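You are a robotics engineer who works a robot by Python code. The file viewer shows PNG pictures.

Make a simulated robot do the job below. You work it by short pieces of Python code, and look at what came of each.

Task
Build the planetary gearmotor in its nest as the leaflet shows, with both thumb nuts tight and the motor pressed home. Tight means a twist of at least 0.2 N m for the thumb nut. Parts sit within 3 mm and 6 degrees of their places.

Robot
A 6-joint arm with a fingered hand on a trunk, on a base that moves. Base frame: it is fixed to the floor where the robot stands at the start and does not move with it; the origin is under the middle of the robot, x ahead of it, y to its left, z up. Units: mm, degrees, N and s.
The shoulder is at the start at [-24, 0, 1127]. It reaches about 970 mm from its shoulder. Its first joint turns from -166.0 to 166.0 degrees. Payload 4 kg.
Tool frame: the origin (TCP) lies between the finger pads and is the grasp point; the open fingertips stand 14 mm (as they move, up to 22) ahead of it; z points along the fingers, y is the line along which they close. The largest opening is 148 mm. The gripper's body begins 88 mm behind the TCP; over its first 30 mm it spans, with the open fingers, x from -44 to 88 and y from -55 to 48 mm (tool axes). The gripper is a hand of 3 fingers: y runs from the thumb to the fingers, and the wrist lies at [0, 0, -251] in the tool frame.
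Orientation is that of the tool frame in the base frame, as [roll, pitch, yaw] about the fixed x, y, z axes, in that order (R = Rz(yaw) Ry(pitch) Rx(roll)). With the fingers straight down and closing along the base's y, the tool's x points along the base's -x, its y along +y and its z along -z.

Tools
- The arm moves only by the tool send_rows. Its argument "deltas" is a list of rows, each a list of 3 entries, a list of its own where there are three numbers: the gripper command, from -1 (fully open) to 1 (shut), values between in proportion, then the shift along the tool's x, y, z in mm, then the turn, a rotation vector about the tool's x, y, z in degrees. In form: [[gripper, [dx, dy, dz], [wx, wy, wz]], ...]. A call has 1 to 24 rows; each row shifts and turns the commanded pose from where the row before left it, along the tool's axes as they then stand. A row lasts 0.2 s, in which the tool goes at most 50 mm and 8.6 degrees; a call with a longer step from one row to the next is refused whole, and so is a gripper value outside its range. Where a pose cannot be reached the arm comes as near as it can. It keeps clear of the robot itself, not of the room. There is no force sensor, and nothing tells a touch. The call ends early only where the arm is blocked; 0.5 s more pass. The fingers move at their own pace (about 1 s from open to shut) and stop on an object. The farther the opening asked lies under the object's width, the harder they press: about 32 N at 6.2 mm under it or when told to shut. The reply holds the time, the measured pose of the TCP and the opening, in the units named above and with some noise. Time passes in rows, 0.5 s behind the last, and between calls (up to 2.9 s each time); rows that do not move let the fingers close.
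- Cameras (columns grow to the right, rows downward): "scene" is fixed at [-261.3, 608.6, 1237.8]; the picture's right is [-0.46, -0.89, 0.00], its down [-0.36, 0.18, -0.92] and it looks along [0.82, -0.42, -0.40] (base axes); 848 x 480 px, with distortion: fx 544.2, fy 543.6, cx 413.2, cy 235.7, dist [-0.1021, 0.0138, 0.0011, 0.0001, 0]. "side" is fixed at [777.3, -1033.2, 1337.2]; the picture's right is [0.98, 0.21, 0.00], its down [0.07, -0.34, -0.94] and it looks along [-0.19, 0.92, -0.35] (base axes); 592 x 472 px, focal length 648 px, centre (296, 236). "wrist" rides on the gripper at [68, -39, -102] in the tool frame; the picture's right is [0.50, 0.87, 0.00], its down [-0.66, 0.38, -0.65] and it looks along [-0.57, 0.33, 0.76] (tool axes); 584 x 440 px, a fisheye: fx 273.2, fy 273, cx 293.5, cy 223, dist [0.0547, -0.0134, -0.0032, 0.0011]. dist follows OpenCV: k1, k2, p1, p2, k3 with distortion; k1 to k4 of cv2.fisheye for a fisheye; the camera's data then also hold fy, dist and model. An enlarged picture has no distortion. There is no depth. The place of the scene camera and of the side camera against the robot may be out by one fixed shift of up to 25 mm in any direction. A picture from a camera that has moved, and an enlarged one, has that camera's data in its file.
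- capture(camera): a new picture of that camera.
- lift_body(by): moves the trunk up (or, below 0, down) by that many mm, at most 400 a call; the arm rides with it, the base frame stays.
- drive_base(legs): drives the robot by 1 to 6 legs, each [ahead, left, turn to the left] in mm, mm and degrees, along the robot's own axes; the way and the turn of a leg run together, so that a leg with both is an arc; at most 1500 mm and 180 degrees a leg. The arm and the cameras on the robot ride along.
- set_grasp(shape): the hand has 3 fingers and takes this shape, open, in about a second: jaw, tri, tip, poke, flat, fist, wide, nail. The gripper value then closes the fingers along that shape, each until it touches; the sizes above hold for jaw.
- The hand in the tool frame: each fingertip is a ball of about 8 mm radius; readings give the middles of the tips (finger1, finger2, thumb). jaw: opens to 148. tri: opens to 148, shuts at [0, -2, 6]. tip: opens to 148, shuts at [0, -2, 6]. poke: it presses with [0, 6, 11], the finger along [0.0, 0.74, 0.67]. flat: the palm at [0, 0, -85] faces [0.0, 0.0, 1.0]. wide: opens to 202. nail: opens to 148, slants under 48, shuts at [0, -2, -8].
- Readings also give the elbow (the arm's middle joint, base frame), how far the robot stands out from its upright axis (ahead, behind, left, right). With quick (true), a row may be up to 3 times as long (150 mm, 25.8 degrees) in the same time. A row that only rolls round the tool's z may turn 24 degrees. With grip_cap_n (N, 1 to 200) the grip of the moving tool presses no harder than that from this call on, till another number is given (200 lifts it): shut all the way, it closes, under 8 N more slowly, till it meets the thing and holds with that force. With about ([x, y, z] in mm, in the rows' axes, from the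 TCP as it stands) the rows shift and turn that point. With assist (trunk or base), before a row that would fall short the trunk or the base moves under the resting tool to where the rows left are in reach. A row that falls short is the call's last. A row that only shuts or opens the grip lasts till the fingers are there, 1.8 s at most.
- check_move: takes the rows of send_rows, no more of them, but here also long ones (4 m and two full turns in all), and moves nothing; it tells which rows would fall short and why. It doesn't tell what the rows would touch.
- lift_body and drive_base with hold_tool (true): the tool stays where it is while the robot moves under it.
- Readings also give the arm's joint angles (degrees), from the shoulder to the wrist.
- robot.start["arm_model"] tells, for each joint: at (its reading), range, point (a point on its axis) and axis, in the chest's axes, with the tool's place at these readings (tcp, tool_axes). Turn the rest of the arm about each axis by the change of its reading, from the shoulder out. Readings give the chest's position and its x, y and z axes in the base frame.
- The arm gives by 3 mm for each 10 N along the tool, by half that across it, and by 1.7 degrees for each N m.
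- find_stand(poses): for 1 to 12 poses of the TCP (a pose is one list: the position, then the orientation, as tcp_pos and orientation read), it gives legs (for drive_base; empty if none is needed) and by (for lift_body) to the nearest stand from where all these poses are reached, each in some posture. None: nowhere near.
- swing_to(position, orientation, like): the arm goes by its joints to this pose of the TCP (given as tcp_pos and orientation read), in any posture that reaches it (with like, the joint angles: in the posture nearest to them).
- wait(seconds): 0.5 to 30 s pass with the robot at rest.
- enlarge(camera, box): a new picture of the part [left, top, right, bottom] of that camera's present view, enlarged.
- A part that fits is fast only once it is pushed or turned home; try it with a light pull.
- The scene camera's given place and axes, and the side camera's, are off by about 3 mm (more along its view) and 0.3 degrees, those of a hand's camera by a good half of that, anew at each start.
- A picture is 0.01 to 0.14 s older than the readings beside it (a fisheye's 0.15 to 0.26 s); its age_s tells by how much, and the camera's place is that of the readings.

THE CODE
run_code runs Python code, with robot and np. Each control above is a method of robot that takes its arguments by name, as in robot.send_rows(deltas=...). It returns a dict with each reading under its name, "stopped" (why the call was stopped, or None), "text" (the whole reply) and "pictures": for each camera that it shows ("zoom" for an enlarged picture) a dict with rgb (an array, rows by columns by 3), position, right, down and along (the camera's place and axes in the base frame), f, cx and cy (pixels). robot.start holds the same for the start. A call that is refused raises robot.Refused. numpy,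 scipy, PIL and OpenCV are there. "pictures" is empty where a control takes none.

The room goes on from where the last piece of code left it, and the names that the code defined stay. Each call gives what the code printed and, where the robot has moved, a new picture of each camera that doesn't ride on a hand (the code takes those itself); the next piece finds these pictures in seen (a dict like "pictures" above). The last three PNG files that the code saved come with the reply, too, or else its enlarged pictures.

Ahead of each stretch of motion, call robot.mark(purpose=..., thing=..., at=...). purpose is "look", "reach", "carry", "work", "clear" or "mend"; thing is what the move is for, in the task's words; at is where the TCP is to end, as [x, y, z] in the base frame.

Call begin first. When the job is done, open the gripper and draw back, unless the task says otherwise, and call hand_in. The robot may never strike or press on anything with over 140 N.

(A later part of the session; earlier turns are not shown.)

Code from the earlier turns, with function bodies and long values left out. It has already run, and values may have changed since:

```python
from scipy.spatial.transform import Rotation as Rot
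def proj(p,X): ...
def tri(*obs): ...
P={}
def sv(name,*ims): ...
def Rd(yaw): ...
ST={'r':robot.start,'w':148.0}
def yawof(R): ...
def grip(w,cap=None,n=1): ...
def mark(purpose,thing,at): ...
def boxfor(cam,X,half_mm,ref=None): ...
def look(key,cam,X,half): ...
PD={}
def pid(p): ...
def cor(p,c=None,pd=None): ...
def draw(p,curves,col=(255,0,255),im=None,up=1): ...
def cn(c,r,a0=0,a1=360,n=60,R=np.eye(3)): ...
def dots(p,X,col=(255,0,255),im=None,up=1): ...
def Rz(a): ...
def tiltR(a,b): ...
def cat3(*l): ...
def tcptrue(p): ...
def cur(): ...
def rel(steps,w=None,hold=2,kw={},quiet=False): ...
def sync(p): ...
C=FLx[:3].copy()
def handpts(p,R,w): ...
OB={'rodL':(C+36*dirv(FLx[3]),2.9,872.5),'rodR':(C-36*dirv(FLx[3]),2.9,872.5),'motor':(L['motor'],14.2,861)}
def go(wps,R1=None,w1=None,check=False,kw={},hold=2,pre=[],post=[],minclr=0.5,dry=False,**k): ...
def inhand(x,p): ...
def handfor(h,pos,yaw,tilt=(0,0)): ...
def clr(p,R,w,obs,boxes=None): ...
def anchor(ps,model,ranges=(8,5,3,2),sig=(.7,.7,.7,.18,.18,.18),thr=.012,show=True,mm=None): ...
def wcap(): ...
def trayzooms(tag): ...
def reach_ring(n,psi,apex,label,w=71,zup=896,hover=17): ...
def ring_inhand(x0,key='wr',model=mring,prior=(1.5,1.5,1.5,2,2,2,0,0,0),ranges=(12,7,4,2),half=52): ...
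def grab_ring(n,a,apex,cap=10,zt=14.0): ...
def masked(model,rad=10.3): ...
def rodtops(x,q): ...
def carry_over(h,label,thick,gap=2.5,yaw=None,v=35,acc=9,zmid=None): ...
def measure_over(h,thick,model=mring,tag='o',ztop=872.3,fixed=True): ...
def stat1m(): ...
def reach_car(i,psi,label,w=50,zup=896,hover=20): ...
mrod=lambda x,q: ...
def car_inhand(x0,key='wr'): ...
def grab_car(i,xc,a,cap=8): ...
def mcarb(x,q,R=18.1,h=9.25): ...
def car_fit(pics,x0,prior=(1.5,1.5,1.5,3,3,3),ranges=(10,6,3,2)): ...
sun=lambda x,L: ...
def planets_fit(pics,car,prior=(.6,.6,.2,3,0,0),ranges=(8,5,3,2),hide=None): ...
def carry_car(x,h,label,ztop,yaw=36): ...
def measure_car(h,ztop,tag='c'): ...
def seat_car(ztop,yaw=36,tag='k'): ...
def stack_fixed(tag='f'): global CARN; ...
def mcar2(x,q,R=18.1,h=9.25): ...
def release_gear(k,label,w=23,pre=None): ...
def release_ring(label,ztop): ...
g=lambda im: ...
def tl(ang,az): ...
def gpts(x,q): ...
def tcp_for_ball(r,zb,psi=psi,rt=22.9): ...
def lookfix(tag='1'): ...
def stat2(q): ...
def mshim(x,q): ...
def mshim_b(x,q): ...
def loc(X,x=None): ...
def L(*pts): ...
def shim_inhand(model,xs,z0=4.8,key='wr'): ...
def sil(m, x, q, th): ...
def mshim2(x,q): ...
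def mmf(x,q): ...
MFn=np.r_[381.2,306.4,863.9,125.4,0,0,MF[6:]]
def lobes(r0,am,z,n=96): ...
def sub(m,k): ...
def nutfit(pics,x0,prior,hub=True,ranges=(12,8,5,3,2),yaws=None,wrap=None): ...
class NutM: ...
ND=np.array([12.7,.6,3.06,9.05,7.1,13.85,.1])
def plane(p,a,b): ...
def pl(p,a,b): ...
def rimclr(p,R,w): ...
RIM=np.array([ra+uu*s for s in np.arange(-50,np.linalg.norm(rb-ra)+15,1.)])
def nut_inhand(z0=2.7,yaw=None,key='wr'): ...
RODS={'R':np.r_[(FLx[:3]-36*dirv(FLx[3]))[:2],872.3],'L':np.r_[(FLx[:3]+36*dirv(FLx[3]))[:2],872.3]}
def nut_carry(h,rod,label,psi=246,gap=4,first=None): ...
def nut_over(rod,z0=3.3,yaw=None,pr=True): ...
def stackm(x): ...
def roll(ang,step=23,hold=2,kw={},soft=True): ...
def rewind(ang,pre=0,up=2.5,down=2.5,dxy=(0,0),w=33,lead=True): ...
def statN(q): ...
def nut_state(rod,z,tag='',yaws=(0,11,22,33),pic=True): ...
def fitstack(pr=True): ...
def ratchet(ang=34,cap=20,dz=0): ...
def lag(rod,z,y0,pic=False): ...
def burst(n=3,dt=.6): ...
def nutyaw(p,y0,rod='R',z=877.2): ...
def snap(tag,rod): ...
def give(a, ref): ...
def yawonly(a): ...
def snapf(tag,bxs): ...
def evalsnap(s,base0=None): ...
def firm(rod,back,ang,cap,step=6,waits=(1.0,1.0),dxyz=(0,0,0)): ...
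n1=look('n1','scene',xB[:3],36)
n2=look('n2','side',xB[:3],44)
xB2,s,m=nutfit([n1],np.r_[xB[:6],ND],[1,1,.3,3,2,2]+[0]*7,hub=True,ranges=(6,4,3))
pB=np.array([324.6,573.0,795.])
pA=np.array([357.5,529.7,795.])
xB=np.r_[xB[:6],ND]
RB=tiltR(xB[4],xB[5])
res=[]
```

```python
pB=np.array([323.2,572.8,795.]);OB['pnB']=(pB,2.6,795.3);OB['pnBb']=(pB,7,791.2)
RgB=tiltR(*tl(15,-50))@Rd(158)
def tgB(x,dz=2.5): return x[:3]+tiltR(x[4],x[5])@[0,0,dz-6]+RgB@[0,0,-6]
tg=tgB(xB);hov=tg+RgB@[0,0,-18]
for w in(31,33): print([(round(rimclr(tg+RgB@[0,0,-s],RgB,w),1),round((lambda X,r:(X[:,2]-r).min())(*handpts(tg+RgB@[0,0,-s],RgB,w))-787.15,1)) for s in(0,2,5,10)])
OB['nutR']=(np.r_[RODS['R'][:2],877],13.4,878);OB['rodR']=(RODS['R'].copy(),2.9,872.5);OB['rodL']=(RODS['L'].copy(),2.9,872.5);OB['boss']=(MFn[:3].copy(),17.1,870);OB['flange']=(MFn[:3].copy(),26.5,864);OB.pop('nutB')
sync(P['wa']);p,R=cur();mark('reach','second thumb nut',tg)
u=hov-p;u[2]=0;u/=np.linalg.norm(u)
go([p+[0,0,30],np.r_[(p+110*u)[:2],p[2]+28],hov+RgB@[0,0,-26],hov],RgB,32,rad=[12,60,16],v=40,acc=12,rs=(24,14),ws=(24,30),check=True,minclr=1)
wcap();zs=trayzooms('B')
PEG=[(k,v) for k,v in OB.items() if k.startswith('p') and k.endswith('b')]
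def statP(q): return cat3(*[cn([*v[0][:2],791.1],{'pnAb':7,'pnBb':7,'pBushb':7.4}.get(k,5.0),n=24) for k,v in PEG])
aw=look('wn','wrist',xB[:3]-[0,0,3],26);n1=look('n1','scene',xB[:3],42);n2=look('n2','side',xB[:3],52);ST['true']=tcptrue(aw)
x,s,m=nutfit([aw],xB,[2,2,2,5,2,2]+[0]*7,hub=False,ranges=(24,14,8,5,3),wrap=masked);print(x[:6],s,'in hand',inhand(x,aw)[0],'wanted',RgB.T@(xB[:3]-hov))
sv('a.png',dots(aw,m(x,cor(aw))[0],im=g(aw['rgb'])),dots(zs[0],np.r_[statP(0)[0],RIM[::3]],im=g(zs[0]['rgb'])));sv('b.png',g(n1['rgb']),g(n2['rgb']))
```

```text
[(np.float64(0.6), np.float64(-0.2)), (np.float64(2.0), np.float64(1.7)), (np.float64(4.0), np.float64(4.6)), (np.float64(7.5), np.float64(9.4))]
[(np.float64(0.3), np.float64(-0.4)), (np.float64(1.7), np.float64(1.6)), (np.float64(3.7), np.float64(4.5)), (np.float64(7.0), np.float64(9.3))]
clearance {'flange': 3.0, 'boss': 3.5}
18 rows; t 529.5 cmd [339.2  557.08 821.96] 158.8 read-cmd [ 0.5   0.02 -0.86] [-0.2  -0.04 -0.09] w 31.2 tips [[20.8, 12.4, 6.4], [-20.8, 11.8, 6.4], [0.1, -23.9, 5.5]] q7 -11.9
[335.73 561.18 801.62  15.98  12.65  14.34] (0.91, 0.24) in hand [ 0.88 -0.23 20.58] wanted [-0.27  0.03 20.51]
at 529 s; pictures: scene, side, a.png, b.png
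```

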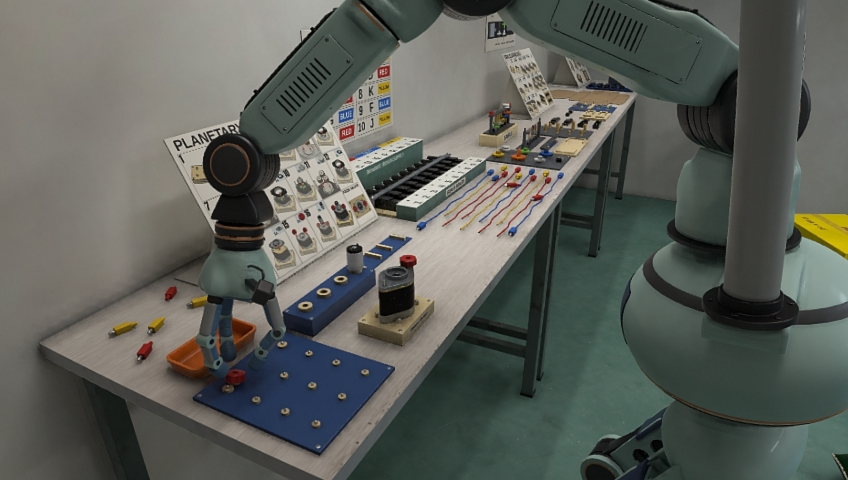

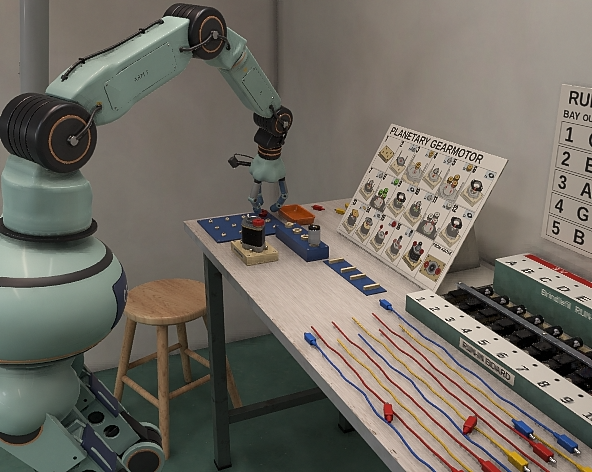

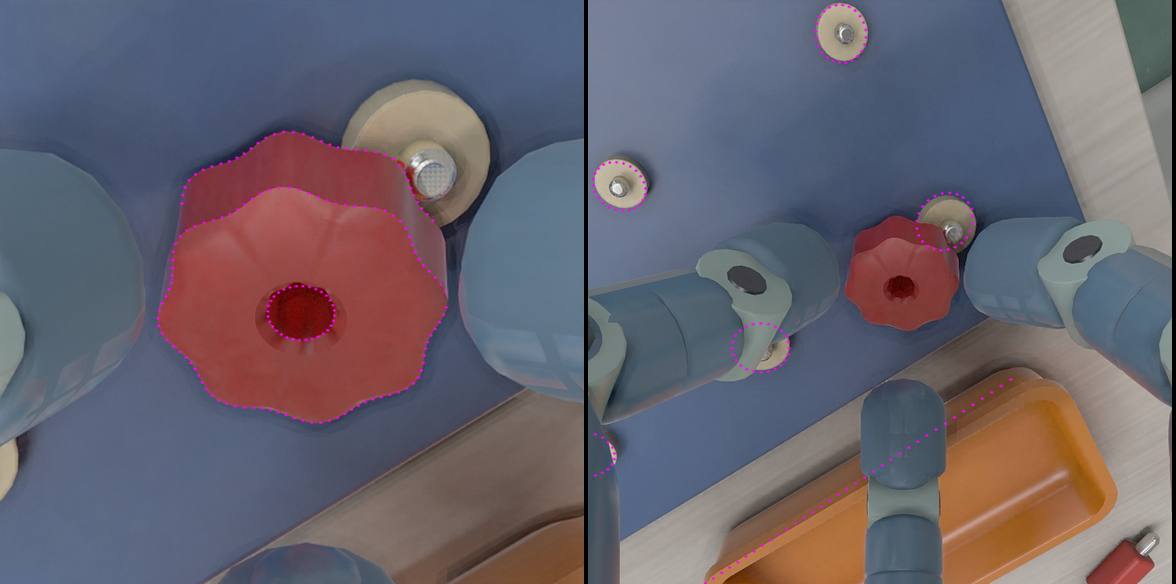

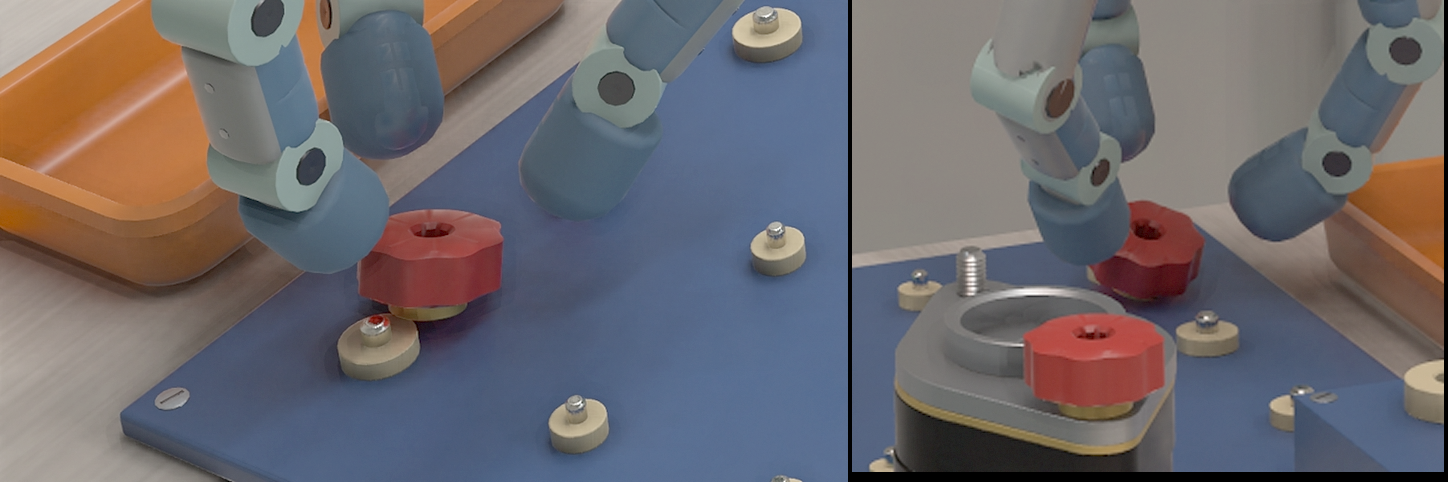

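```python
p,R=cur();d=R@np.array([.8,-.3,17.8])
rel([tuple(d*k) for k in(.25,.35,.24,.11,.05)],hold=2)
aw=look('wn','wrist',xB[:3]-[0,0,3],26) if wcap() else None;ST['true']=tcptrue(aw)
x,s,m=nutfit([aw],x,[2,2,2,5,2,2]+[0]*7,hub=False,ranges=(24,14,8,5,3),wrap=masked);hb=inhand(x,aw)[0];print(x[:6],s,'in hand',hb)
assert np.linalg.norm(hb[:2])<1.8 and 1.2<hb[2]<3.8
grip(0,cap=8);ST['held']=25
def nut_inhand2(x0,key='wr'):
    wcap();t,R=cur();a=look(key,'wrist',t+R@[0,0,5],27);ST['true']=t,R=tcptrue(a)
    Rp=R@x0[1];yw=np.degrees(np.arctan2(Rp[1,0],Rp[0,0]));rv=np.degrees(Rot.from_matrix(Rp@Rz(-yw)).as_rotvec())
    x,s,m=nutfit([a],np.r_[t+R@x0[0],yw,rv[:2],ND],[1.5,1.5,1.5,10,3,3]+[0]*7,hub=False,ranges=(20,12,6,4,3),wrap=lambda m:masked(m,rad=9.6));h=inhand(x,a)
    print('in hand',h[0],'axis in hand',np.degrees(h[1][:2,2]),'tilt',x[4:6],'yaw',x[3],s);return a,x,h,m
a,x,h,m=nut_inhand2(inhand(x,aw));n2=look('n2','side',xB[:3],52);n1=look('n1','scene',xB[:3],42)
sv('a.png',dots(a,m(x,cor(a))[0],im=g(a['rgb'])),g(n2['rgb']));sv('b.png',g(n1['rgb']))
```

```text
t 531.5 cmd [335.4  560.62 804.92] 158.8 read-cmd [ 0.4   0.88 -1.12] [-0.1  -0.08 -0.22] w 32.2 tips [[20.8, 12.4, 6.4], [-20.8, 11.8, 6.4], [0.1, -23.9, 5.5]] q7 -11.9
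[335.36 561.55 802.36  16.03  12.67  14.27] (0.88, 0.24) in hand [0.27 0.1  2.77]
t 532.2 cmd [335.4  560.62 804.92] 158.8 read-cmd [ 0.4   0.68 -1.22] [-0.2  -0.04 -0.19] w 21.7 tips [[16.4, 10.1, 7.1], [-16.7, 10.4, 5.7], [-0.4, -20.1, 6.0]] q7 -11.8
in hand [-0.61  0.16  2.15] axis in hand [-5.4   1.06] tilt [12.35 14.93] yaw 16.285436043190142 (0.89, 0.25)
at 532 s; pictures: scene, side, a.png, b.png
```

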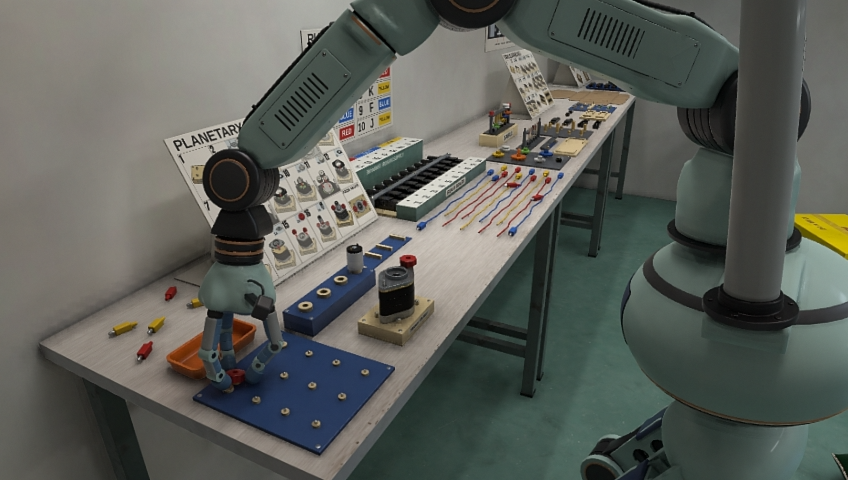

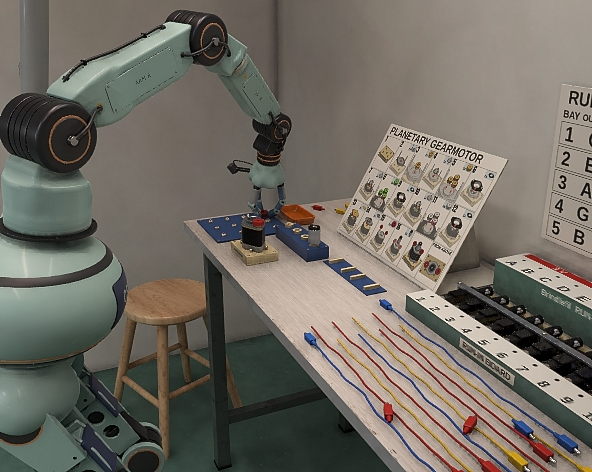

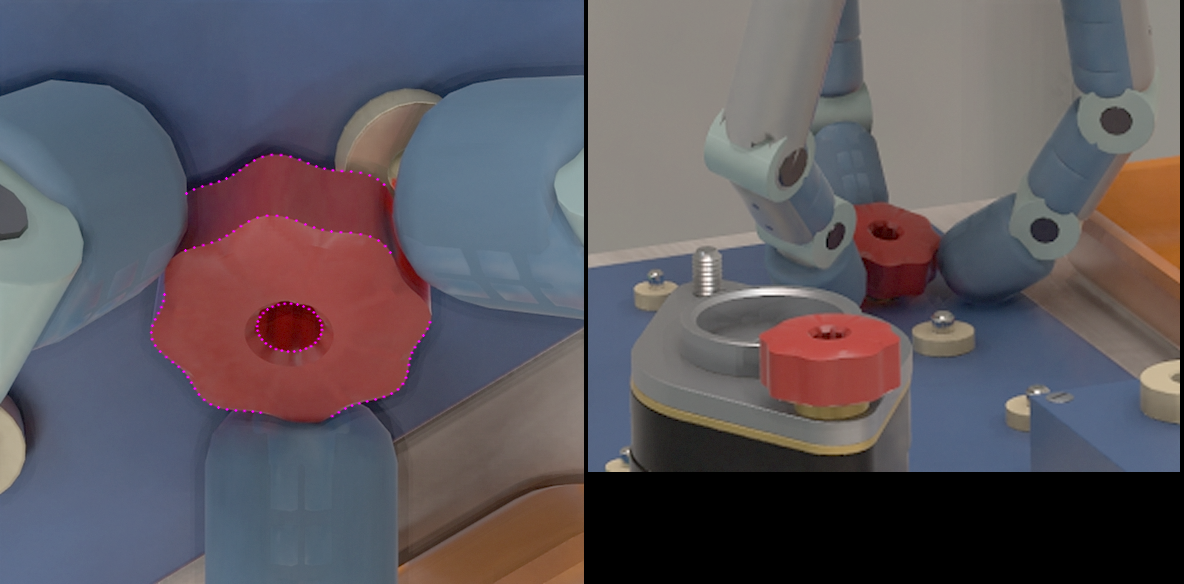

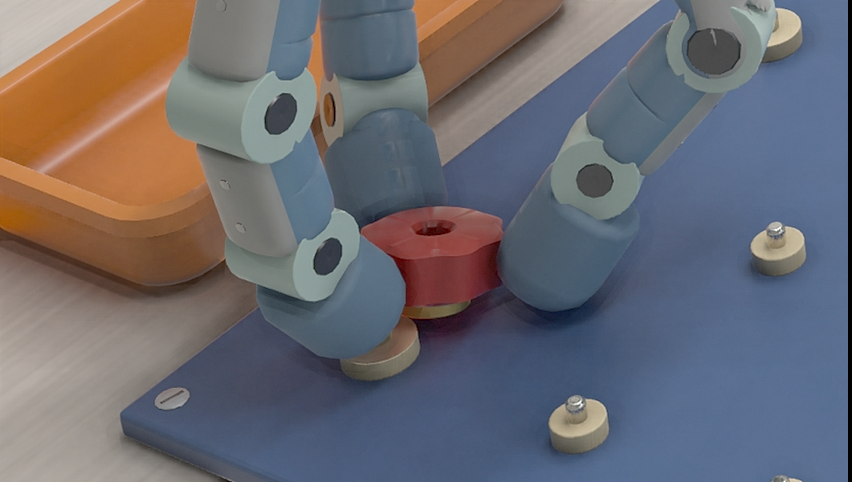

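```python
ST['true']=cur();fitstack();print(RODS)
Rp=Rd(256)@h[1];yw=np.degrees(np.arctan2(Rp[1,0],Rp[0,0]))
t1,R1=handfor(h,RODS['L']+[0,0,4+ND[5]],yw);print(t1,yawof(R1));mark('carry','second thumb nut',t1)
p,R=cur();u=p-t1;u[2]=0;u/=np.linalg.norm(u);z=t1[2]+10
go([p+R@[0,0,-42],np.r_[(t1+105*u)[:2],z+2],np.r_[t1[:2],z],t1],R1,rad=[28,45,8],v=32,acc=8,rs=(20,35),minclr=1,check=True,vslow=((5,4),(0,50)))
def nut_over(rod,h0):
    ST['true']=cur();fitstack()
    wcap();a=look('wa','wrist',[*C[:2],835],80);PD.pop(pid(a),None);anchor(a,statN,ranges=(10,6,3,2))
    aw,x,h,m=nut_inhand2(h0)
    c0=x[:3]-[0,0,10];b=look('sb','scene',c0,30);c_=look('db','side',c0,34)
    xf,s,mf=nutfit([b,c_],x,[1,1,1,2,1.5,1.5]+[0]*7,hub=True,ranges=(7,5,3,2),wrap=lambda m:masked(m,rad=9.8));print('fixed',xf[:6],s,'wrist',x[:6])
    for nm,xx in(('w',x),('f',xf)): print(nm,'foot-rod',(xx[:3]-tiltR(xx[4],xx[5])[:,2]*ND[5]-RODS[rod]).round(2))
    rl=[np.array([RODS[rod]+[0,0,dz] for dz in(-8.4,0)])]
    sv('a.png',draw(b,rl,(0,255,0),im=dots(b,mf(xf,cor(b))[0],im=g(b['rgb'])))[:,130:720],draw(c_,rl,(0,255,0),im=dots(c_,mf(xf,cor(c_))[0],im=g(c_['rgb']))))
    sv('b.png',dots(a,statN(cor(a))[0],im=g(a['rgb'])),draw(aw,rl,(0,255,0),im=dots(aw,m(x,cor(aw))[0],im=g(aw['rgb']))))
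    return x,xf,h
x,xf,h=nut_over('L',h)
```

```text
base flange [381.01 306.53 816.92 124.14   0.11  -0.12] (0.79, 0.42)
{'R': array([401.21, 276.73, 872.3 ]), 'L': array([360.8 , 336.32, 872.3 ])}
[360.8  335.49 892.23] 256.05702981071596
clearance {'pnB': 1.4, 'pnBb': 5.4}
23 rows; t 537.0 cmd [360.79 335.48 892.23] 256.1 read-cmd [-1.89 -0.38 -3.03] [-0.29  0.11 -0.05] w 24.1 tips [[16.1, 7.6, 6.0], [-15.8, 8.8, 4.6], [-0.2, -20.6, 4.5]] q7 -104.1
base flange [380.75 306.73 816.99 124.39   0.38  -0.03] (0.8, 0.38)
anchor: n 340 in 0.79 true-cmd [-0.92  1.07 -2.65] [-0.19  0.07 -0.02]
in hand [-0.43 -0.45  2.16] axis in hand [-3.66  0.33] tilt [1.68 0.35] yaw 115.57728148967068 (0.85, 0.24)
fixed [360.9  336.94 887.57 115.49   1.92  -0.08] (0.67, 0.53) wrist [360.42 337.05 887.46 115.58   1.68   0.35]
w foot-rod [-0.09  1.03  1.31]
f foot-rod [0.5  0.96 1.42]
at 537 s; pictures: scene, side, a.png, b.png
```

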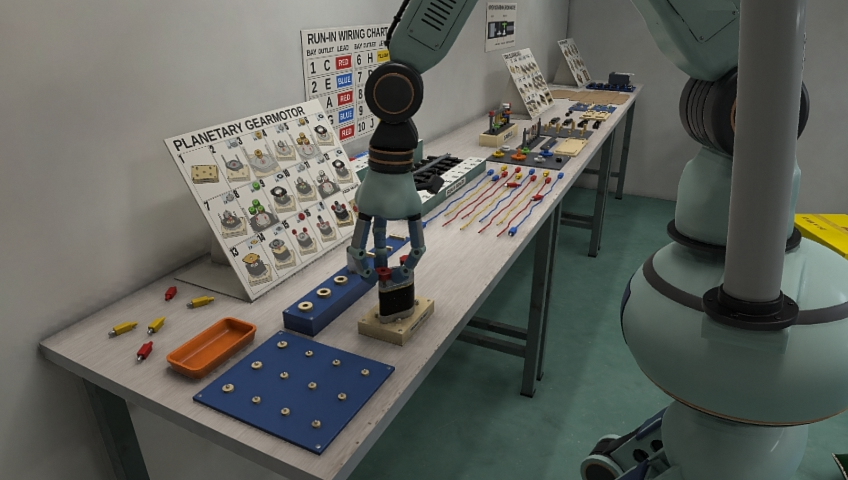

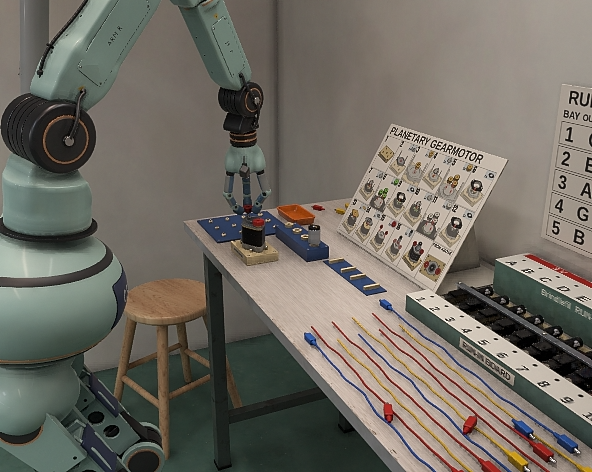

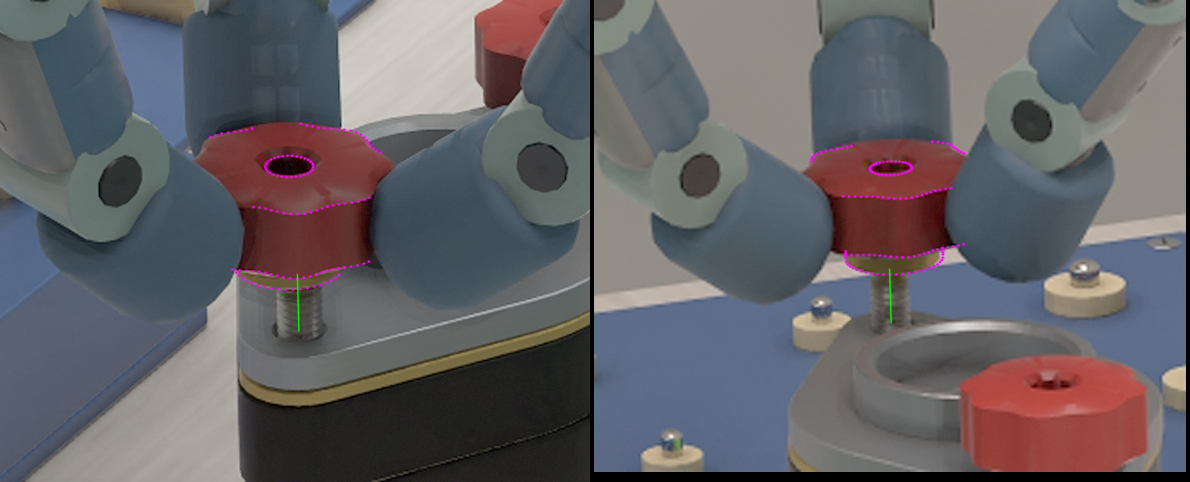

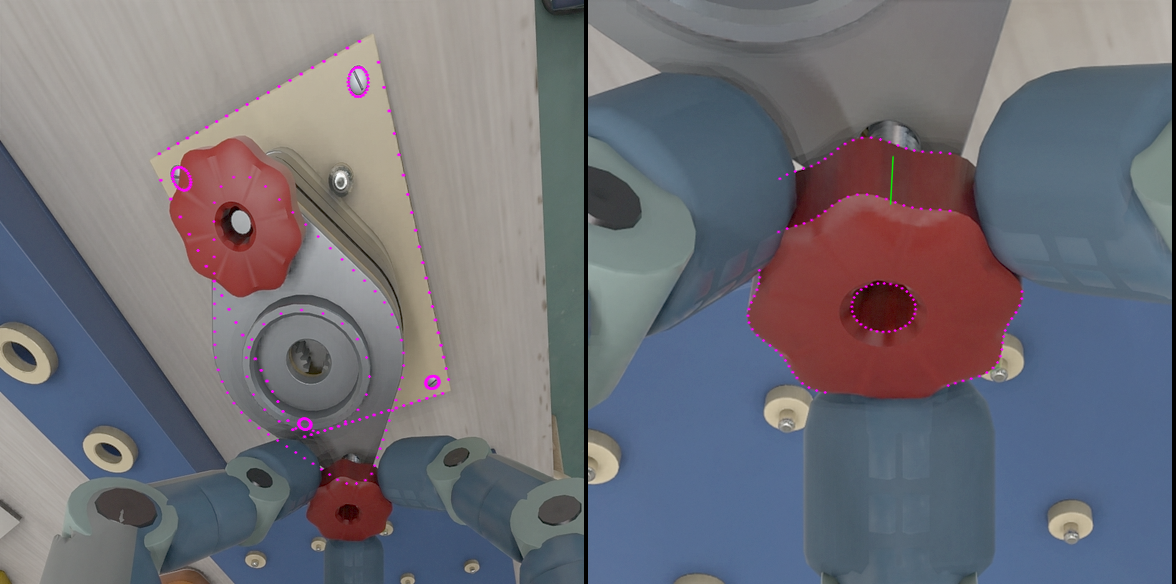

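```python
rel([(-.15,-.3,0,(-1.,0,0)),(-.1,-.2,-.4,(-.8,0,0)),(0,0,-1),(0,0,-1.3),(0,0,-1.3),(0,0,-1.)],hold=2)
x,xf,h=nut_over('L',h)
```

```text
t 538.7 cmd [360.54 334.98 887.23] 256.1 read-cmd [-1.84  1.52 -2.03] [-0.07 -0.01 -0.19] w 24.3 tips [[16.1, 7.6, 6.0], [-15.8, 8.8, 4.6], [-0.2, -20.6, 4.5]] q7 -101.8
base flange [380.67 306.8  817.   124.38   0.43   0.04] (0.77, 0.34)
anchor: n 333 in 0.73 true-cmd [-0.81  1.34 -0.48] [ 0.   -0.13  0.02]
in hand [-0.49 -0.51  1.99] axis in hand [-3.61  1.  ] tilt [-0.04 -0.5 ] yaw 114.83799740113216 (0.85, 0.25)
fixed [360.86 336.75 884.15 115.16   0.18  -0.08] (0.68, 0.5) wrist [360.35 336.81 884.79 114.84  -0.04  -0.5 ]
w foot-rod [ 0.13  0.29 -1.36]
f foot-rod [ 0.54  0.29 -2.  ]
at 539 s; pictures: scene, side, a.png, b.png
```

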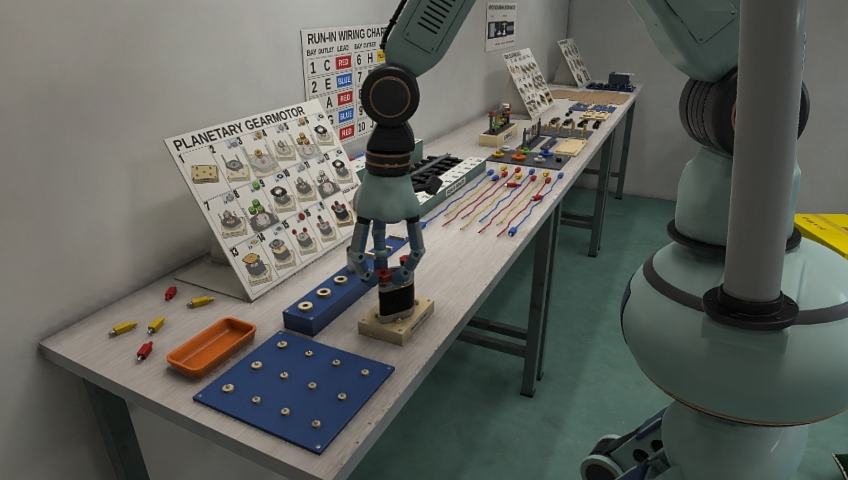

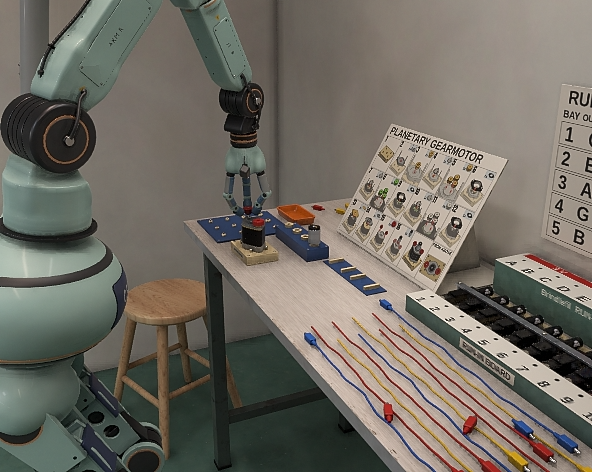

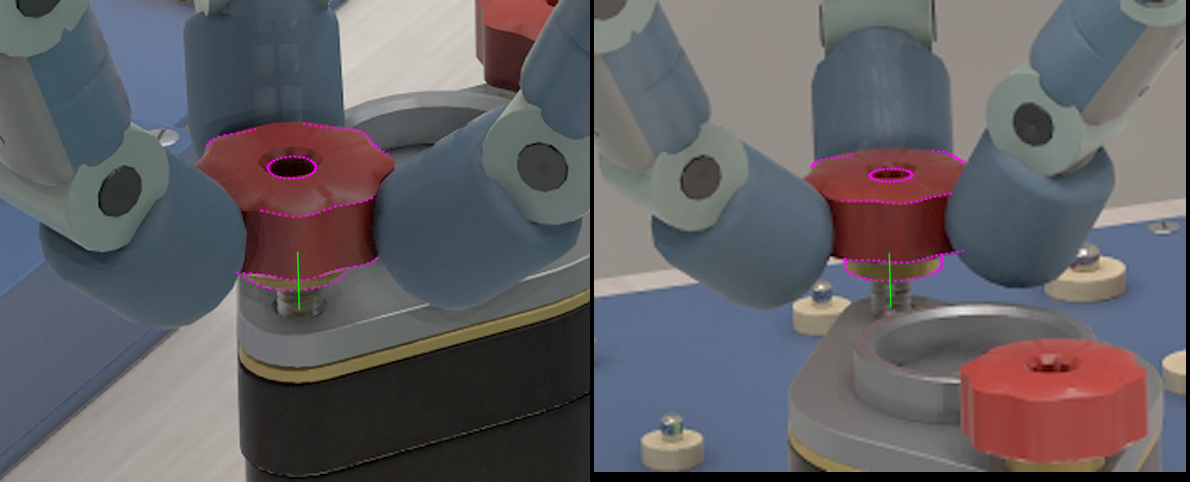

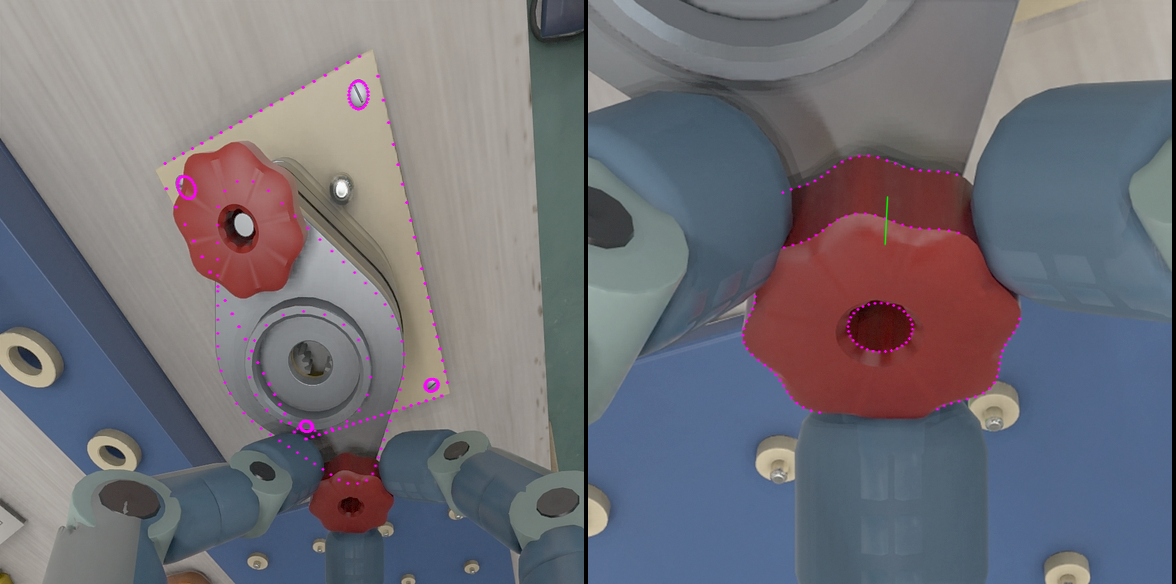

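```python
rel([(-.2,-.15,-.9),(-.1,-.05,-1.0),(0,0,-.7),(0,0,-.5)],hold=2)
x,xf,h=nut_over('L',h)
```

```text
t 540.0 cmd [360.24 334.78 884.13] 256.1 read-cmd [-1.04  1.12 -0.83] [-0.14  0.11 -0.09] w 24.3 tips [[16.1, 7.6, 6.0], [-16.6, 8.7, 4.8], [-0.2, -20.6, 4.5]] q7 -101.9
base flange [380.83 306.73 816.95 124.35   0.25   0.06] (0.75, 0.4)
anchor: n 344 in 0.68 true-cmd [-0.37  0.87 -0.8 ] [-0.03 -0.22 -0.02]
in hand [-0.41 -0.31  1.94] axis in hand [-3.53  0.62] tilt [ 0.09 -0.01] yaw 114.79285634996732 (0.85, 0.22)
fixed [360.91 335.99 880.94 115.31   0.47   0.09] (0.62, 0.62) wrist [360.11 335.93 881.95 114.79   0.09  -0.01]
w foot-rod [-0.4 -0.5 -4.2]
f foot-rod [ 0.38 -0.35 -5.21]
at 542 s; pictures: scene, side, a.png, b.png
```

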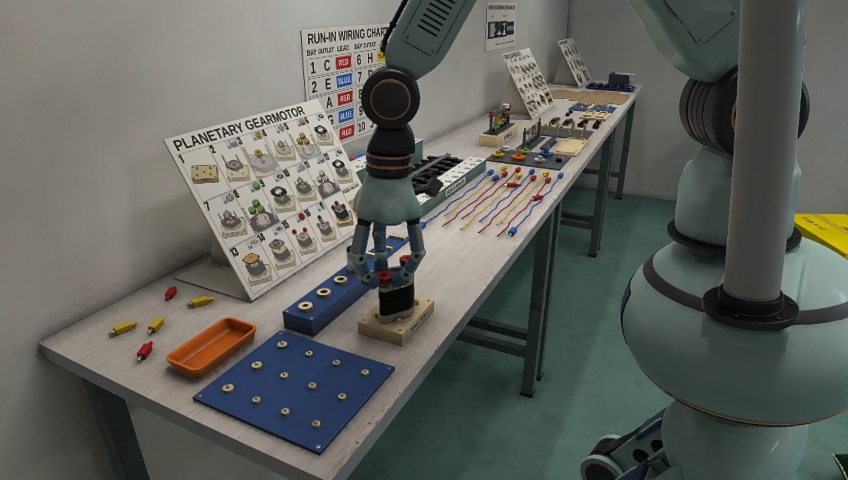

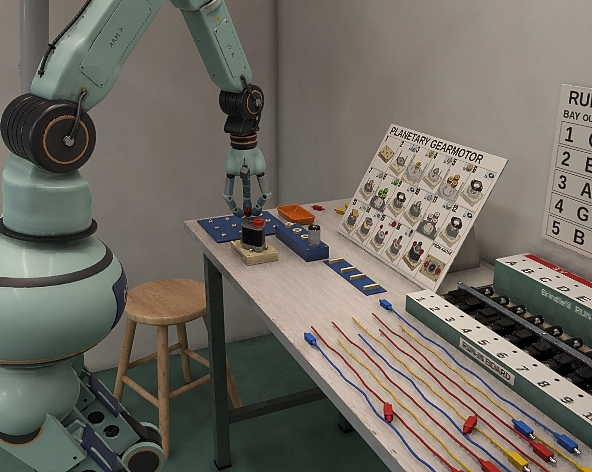

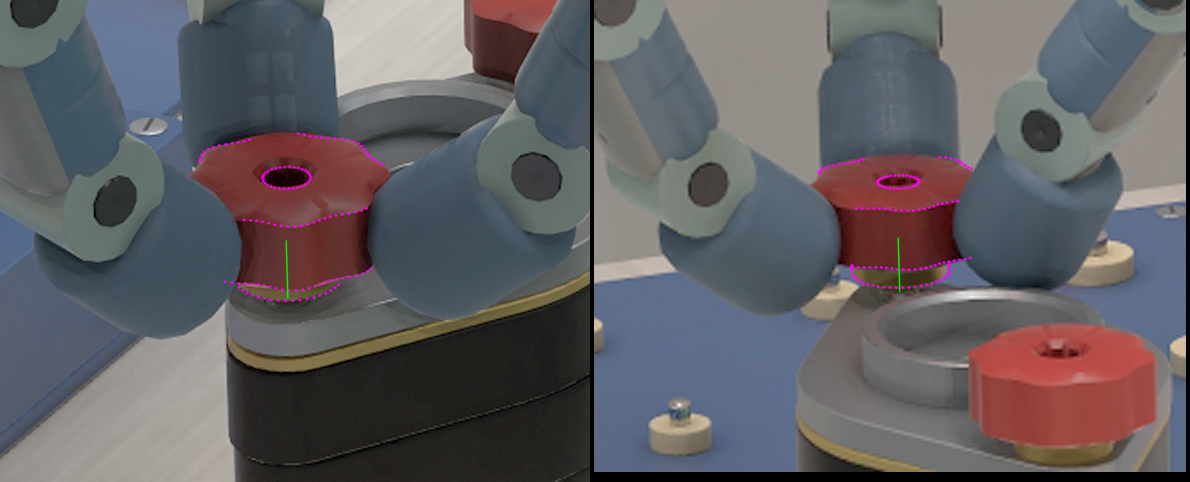

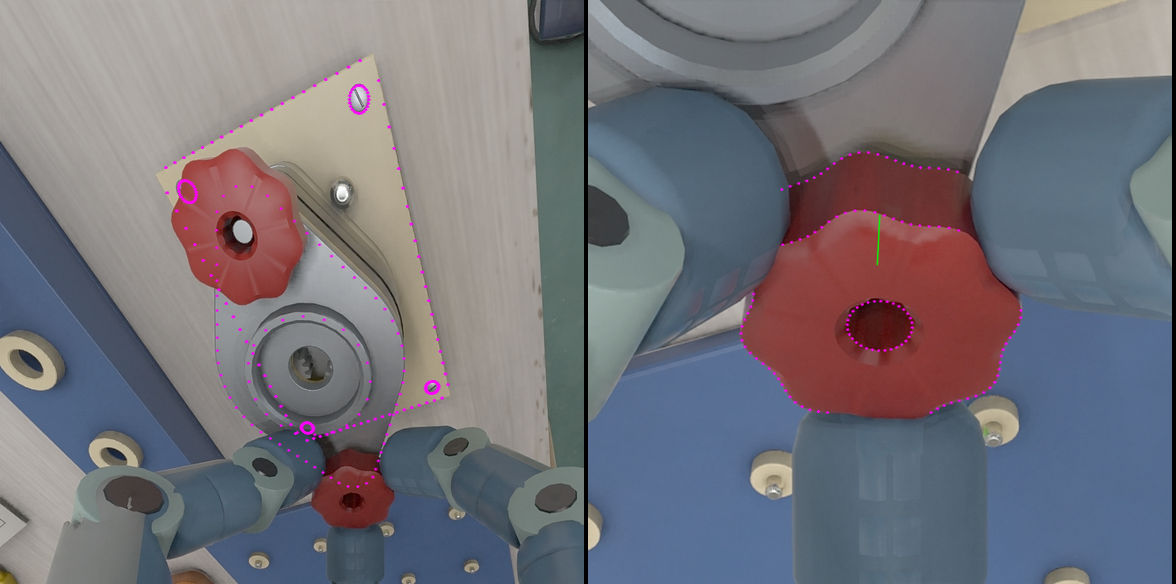

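```python
NUTS=['R','L']
t,R=sync(P['wa']);ST['cmd']=(t-[0,0,.4],R);p,R=cur();tg=np.array([360.6,336.1,885.8]);mark('work','second thumb nut',tg)
rv=np.degrees(Rot.from_matrix(Rd(yawof(R))@R.T).as_rotvec());d=tg-p;dy=(300-yawof(R))%360;print(rv,d,dy)
rel([(0,0,0,0,36),(0,0,0,0,36),(*(d*.5),tuple(rv*.5),36),(*(d*.5),tuple(rv*.5),36),(0,0,0,dy*.25,33),(0,0,0,dy*.5,30),(0,0,0,dy*.25,30)],hold=2,kw={'grip_cap_n':5});ST['held']=0
x,xf=nut_state('L',881.0,yaws=[115])
```

```text
[-3.68  0.5  -0.01] [0.73 0.45 2.87] 43.91850297287385
t 544.2 cmd [360.6 336.1 885.8] 300.0 read-cmd [-0.5  0.5  0.6] [-0.16  0.48  0.1 ] w 30.5 tips [[20.5, 12.6, 6.3], [-19.9, 10.6, 6.1], [0.3, -23.2, 6.4]] q7 -144.1
base flange [381.03 306.55 816.93 124.11   0.12  -0.11] (0.77, 0.4)
anchor: n 287 in 0.74 true-cmd [ 0.56 -0.21  0.36] [-0.11  0.68 -0.22]
wrist [360.44 335.53 881.   114.73   0.2   -0.01] (0.88, 0.25) fixed [360.52 336.16 880.9  114.37   0.13   1.23] (0.61, 0.41) in hand [-0.02  0.75  5.17] tcp [361.16 335.89 886.16] 299.78
at 544 s; pictures: scene, side, a.png, b.png
```

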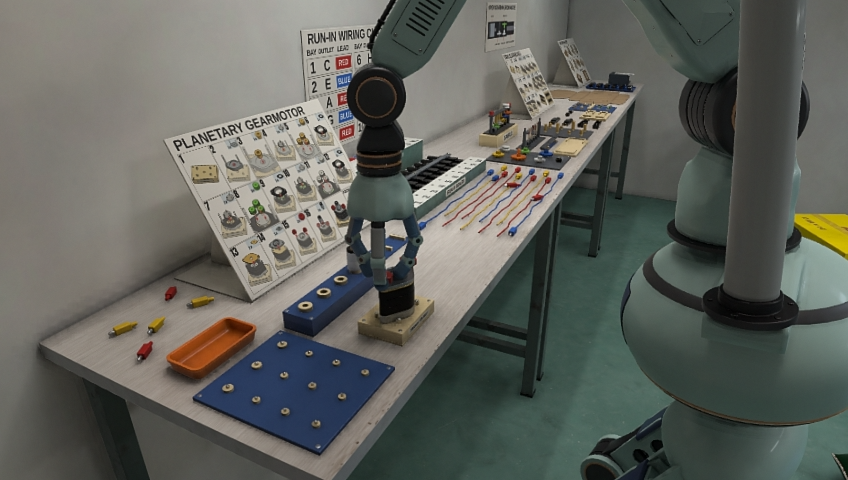

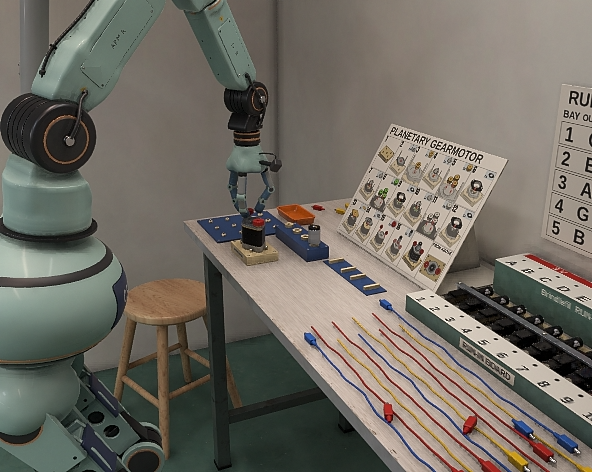

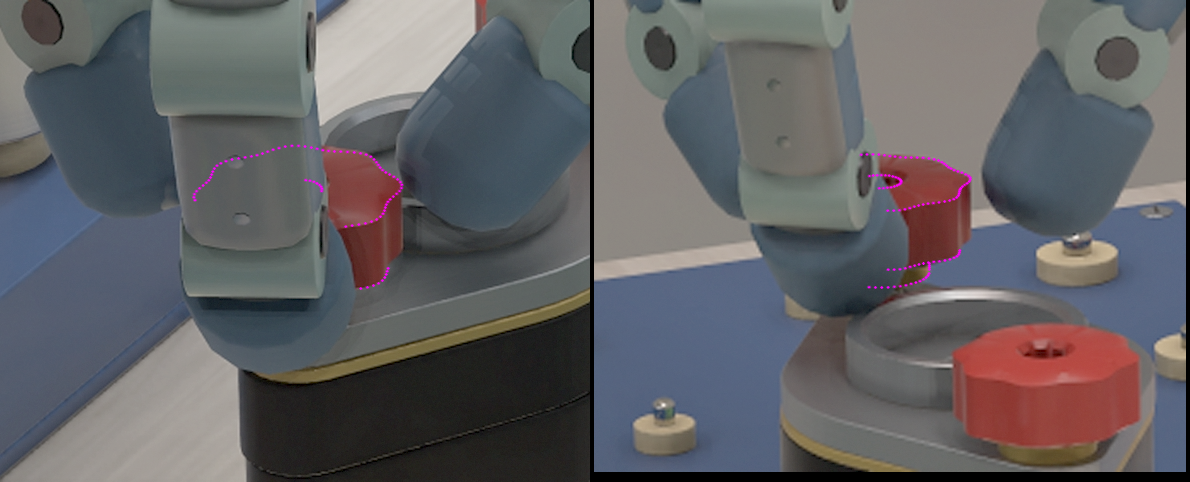

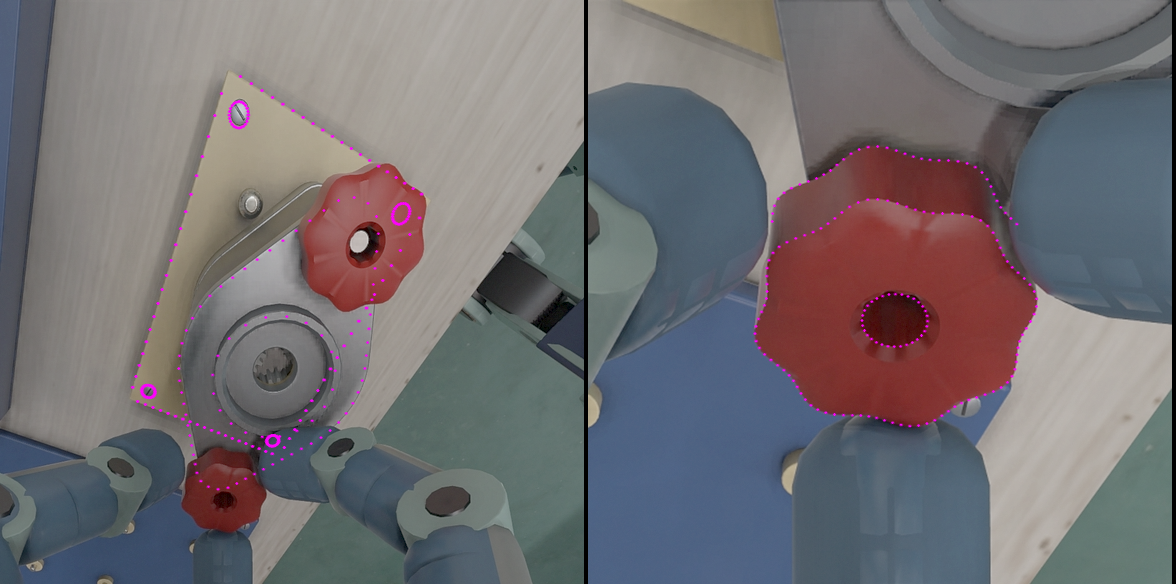

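```python
grip(0,cap=5);ST['held']=25
roll(-292,step=21)
x,xf=nut_state('L',880.15,yaws=[-175,-164,-186,-153])
```

```text
t 545.1 cmd [360.6 336.1 885.8] 300.0 read-cmd [-0.4  0.6  0.7] [-0.26  0.66 -0.1 ] w 21.2 tips [[17.6, 10.1, 5.6], [-17.1, 10.1, 6.0], [0.6, -18.6, 5.8]] q7 -144.0
t 549.5 cmd [360.6 336.1 885.8] 8.0 read-cmd [-0.4  0.7  1.1] [-0.14  0.28 -0.3 ] w 23.1 tips [[16.7, 9.6, 5.2], [-16.6, 9.9, 6.7], [0.6, -18.6, 5.8]] q7 148.7
base flange [380.92 306.52 817.49 124.01   0.42   0.53] (0.72, 0.42)
anchor: n 322 in 0.69 true-cmd [ 0.61 -0.25  0.96] [ 0.1   0.16 -0.43]
wrist [ 361.42  337.25  883.32 -179.57   -7.2    -6.37] (0.29, 0.52) fixed [ 360.83  337.38  880.51 -178.67    1.34    0.61] (0.5, 0.44) in hand [ 0.79 -1.67  3.56] tcp [361.21 335.85 886.76] 7.57
at 551 s; pictures: scene, side, a.png, b.png
```

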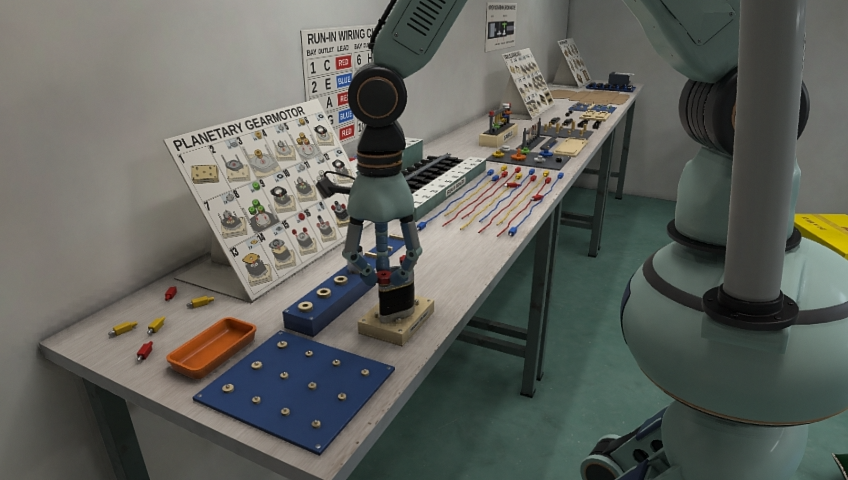

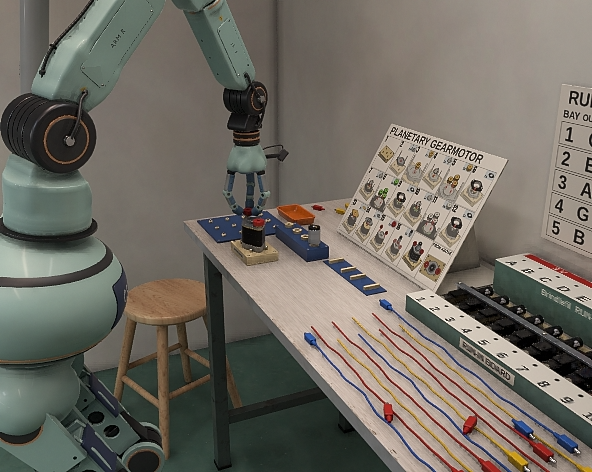

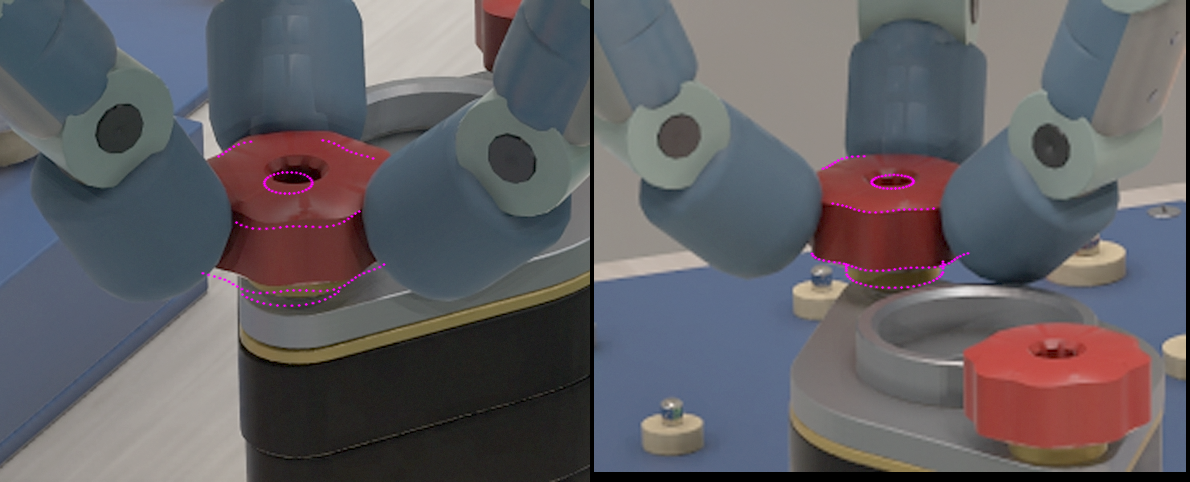

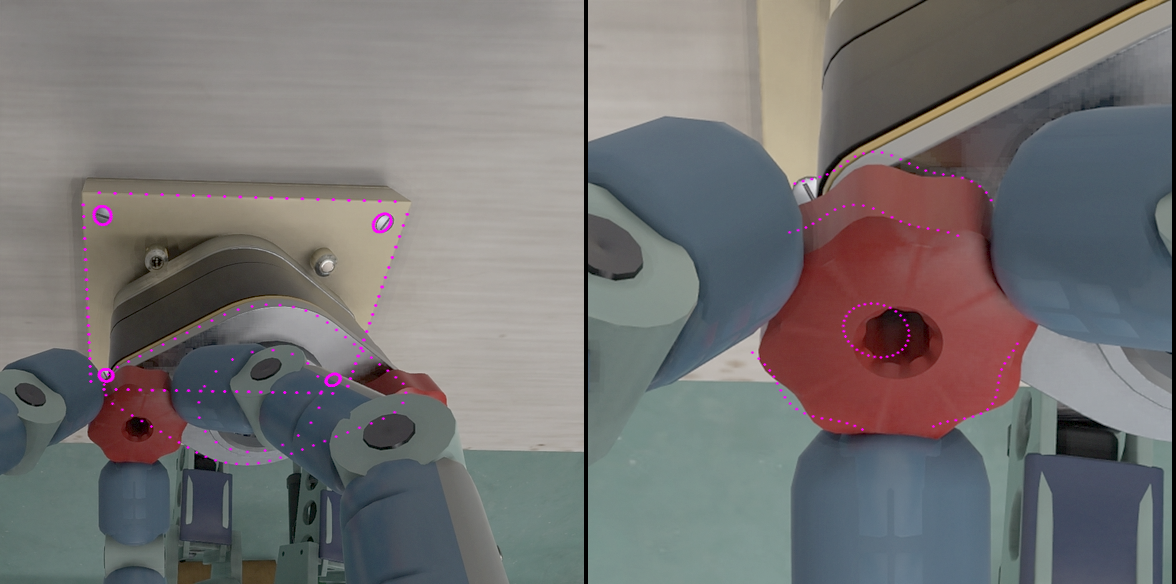

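```python
def rewind2(ang,first=0,up=3.0,down=3.0,w=36):
    st=[(0,0,-first,0,0),(0,0,0,0,0)] if first else []
    n=int(np.ceil((ang-12)/23.5))+1;wv=np.ones(n);wv[0]=wv[-1]=.5;wv=wv/wv.sum()*(ang-12)
    st+=[(0,0,0,0,w),(0,0,up*.5,0,w),(0,0,up*.5,4,w)]+[(0,0,0,float(a),w if i<n-3 else 30) for i,a in enumerate(wv)]+[(0,0,-down*.5,8,30),(0,0,-down*.5,0,30)]
    rel(st,hold=2);ST['held']=0
rewind2(292,first=1.0,up=3,down=3)
x,xf=nut_state('L',880.15,yaws=[-175,-164,-186,-153])
```

```text
t 557.6 cmd [360.6 336.1 884.8] 300.0 read-cmd [-0.3  0.4  1.4] [-0.24  0.21 -0.2 ] w 28.5 tips [[20.5, 10.7, 6.4], [-19.1, 12.4, 5.9], [0.0, -22.6, 5.9]] q7 -143.3
base flange [380.54 306.79 816.95 124.21   0.19  -0.07] (0.76, 0.34)
anchor: n 302 in 0.81 true-cmd [0.71 0.1  1.42] [-0.12  0.04 -0.08]
wrist [ 359.72  335.68  880.32 -175.98    0.23   -0.36] (0.86, 0.25) fixed [ 360.09  336.24  880.11 -175.52   -0.13    1.16] (0.59, 0.46) in hand [-0.35  1.63  5.9 ] tcp [361.31 336.21 886.22] 299.92
at 558 s; pictures: scene, side, a.png, b.png
```

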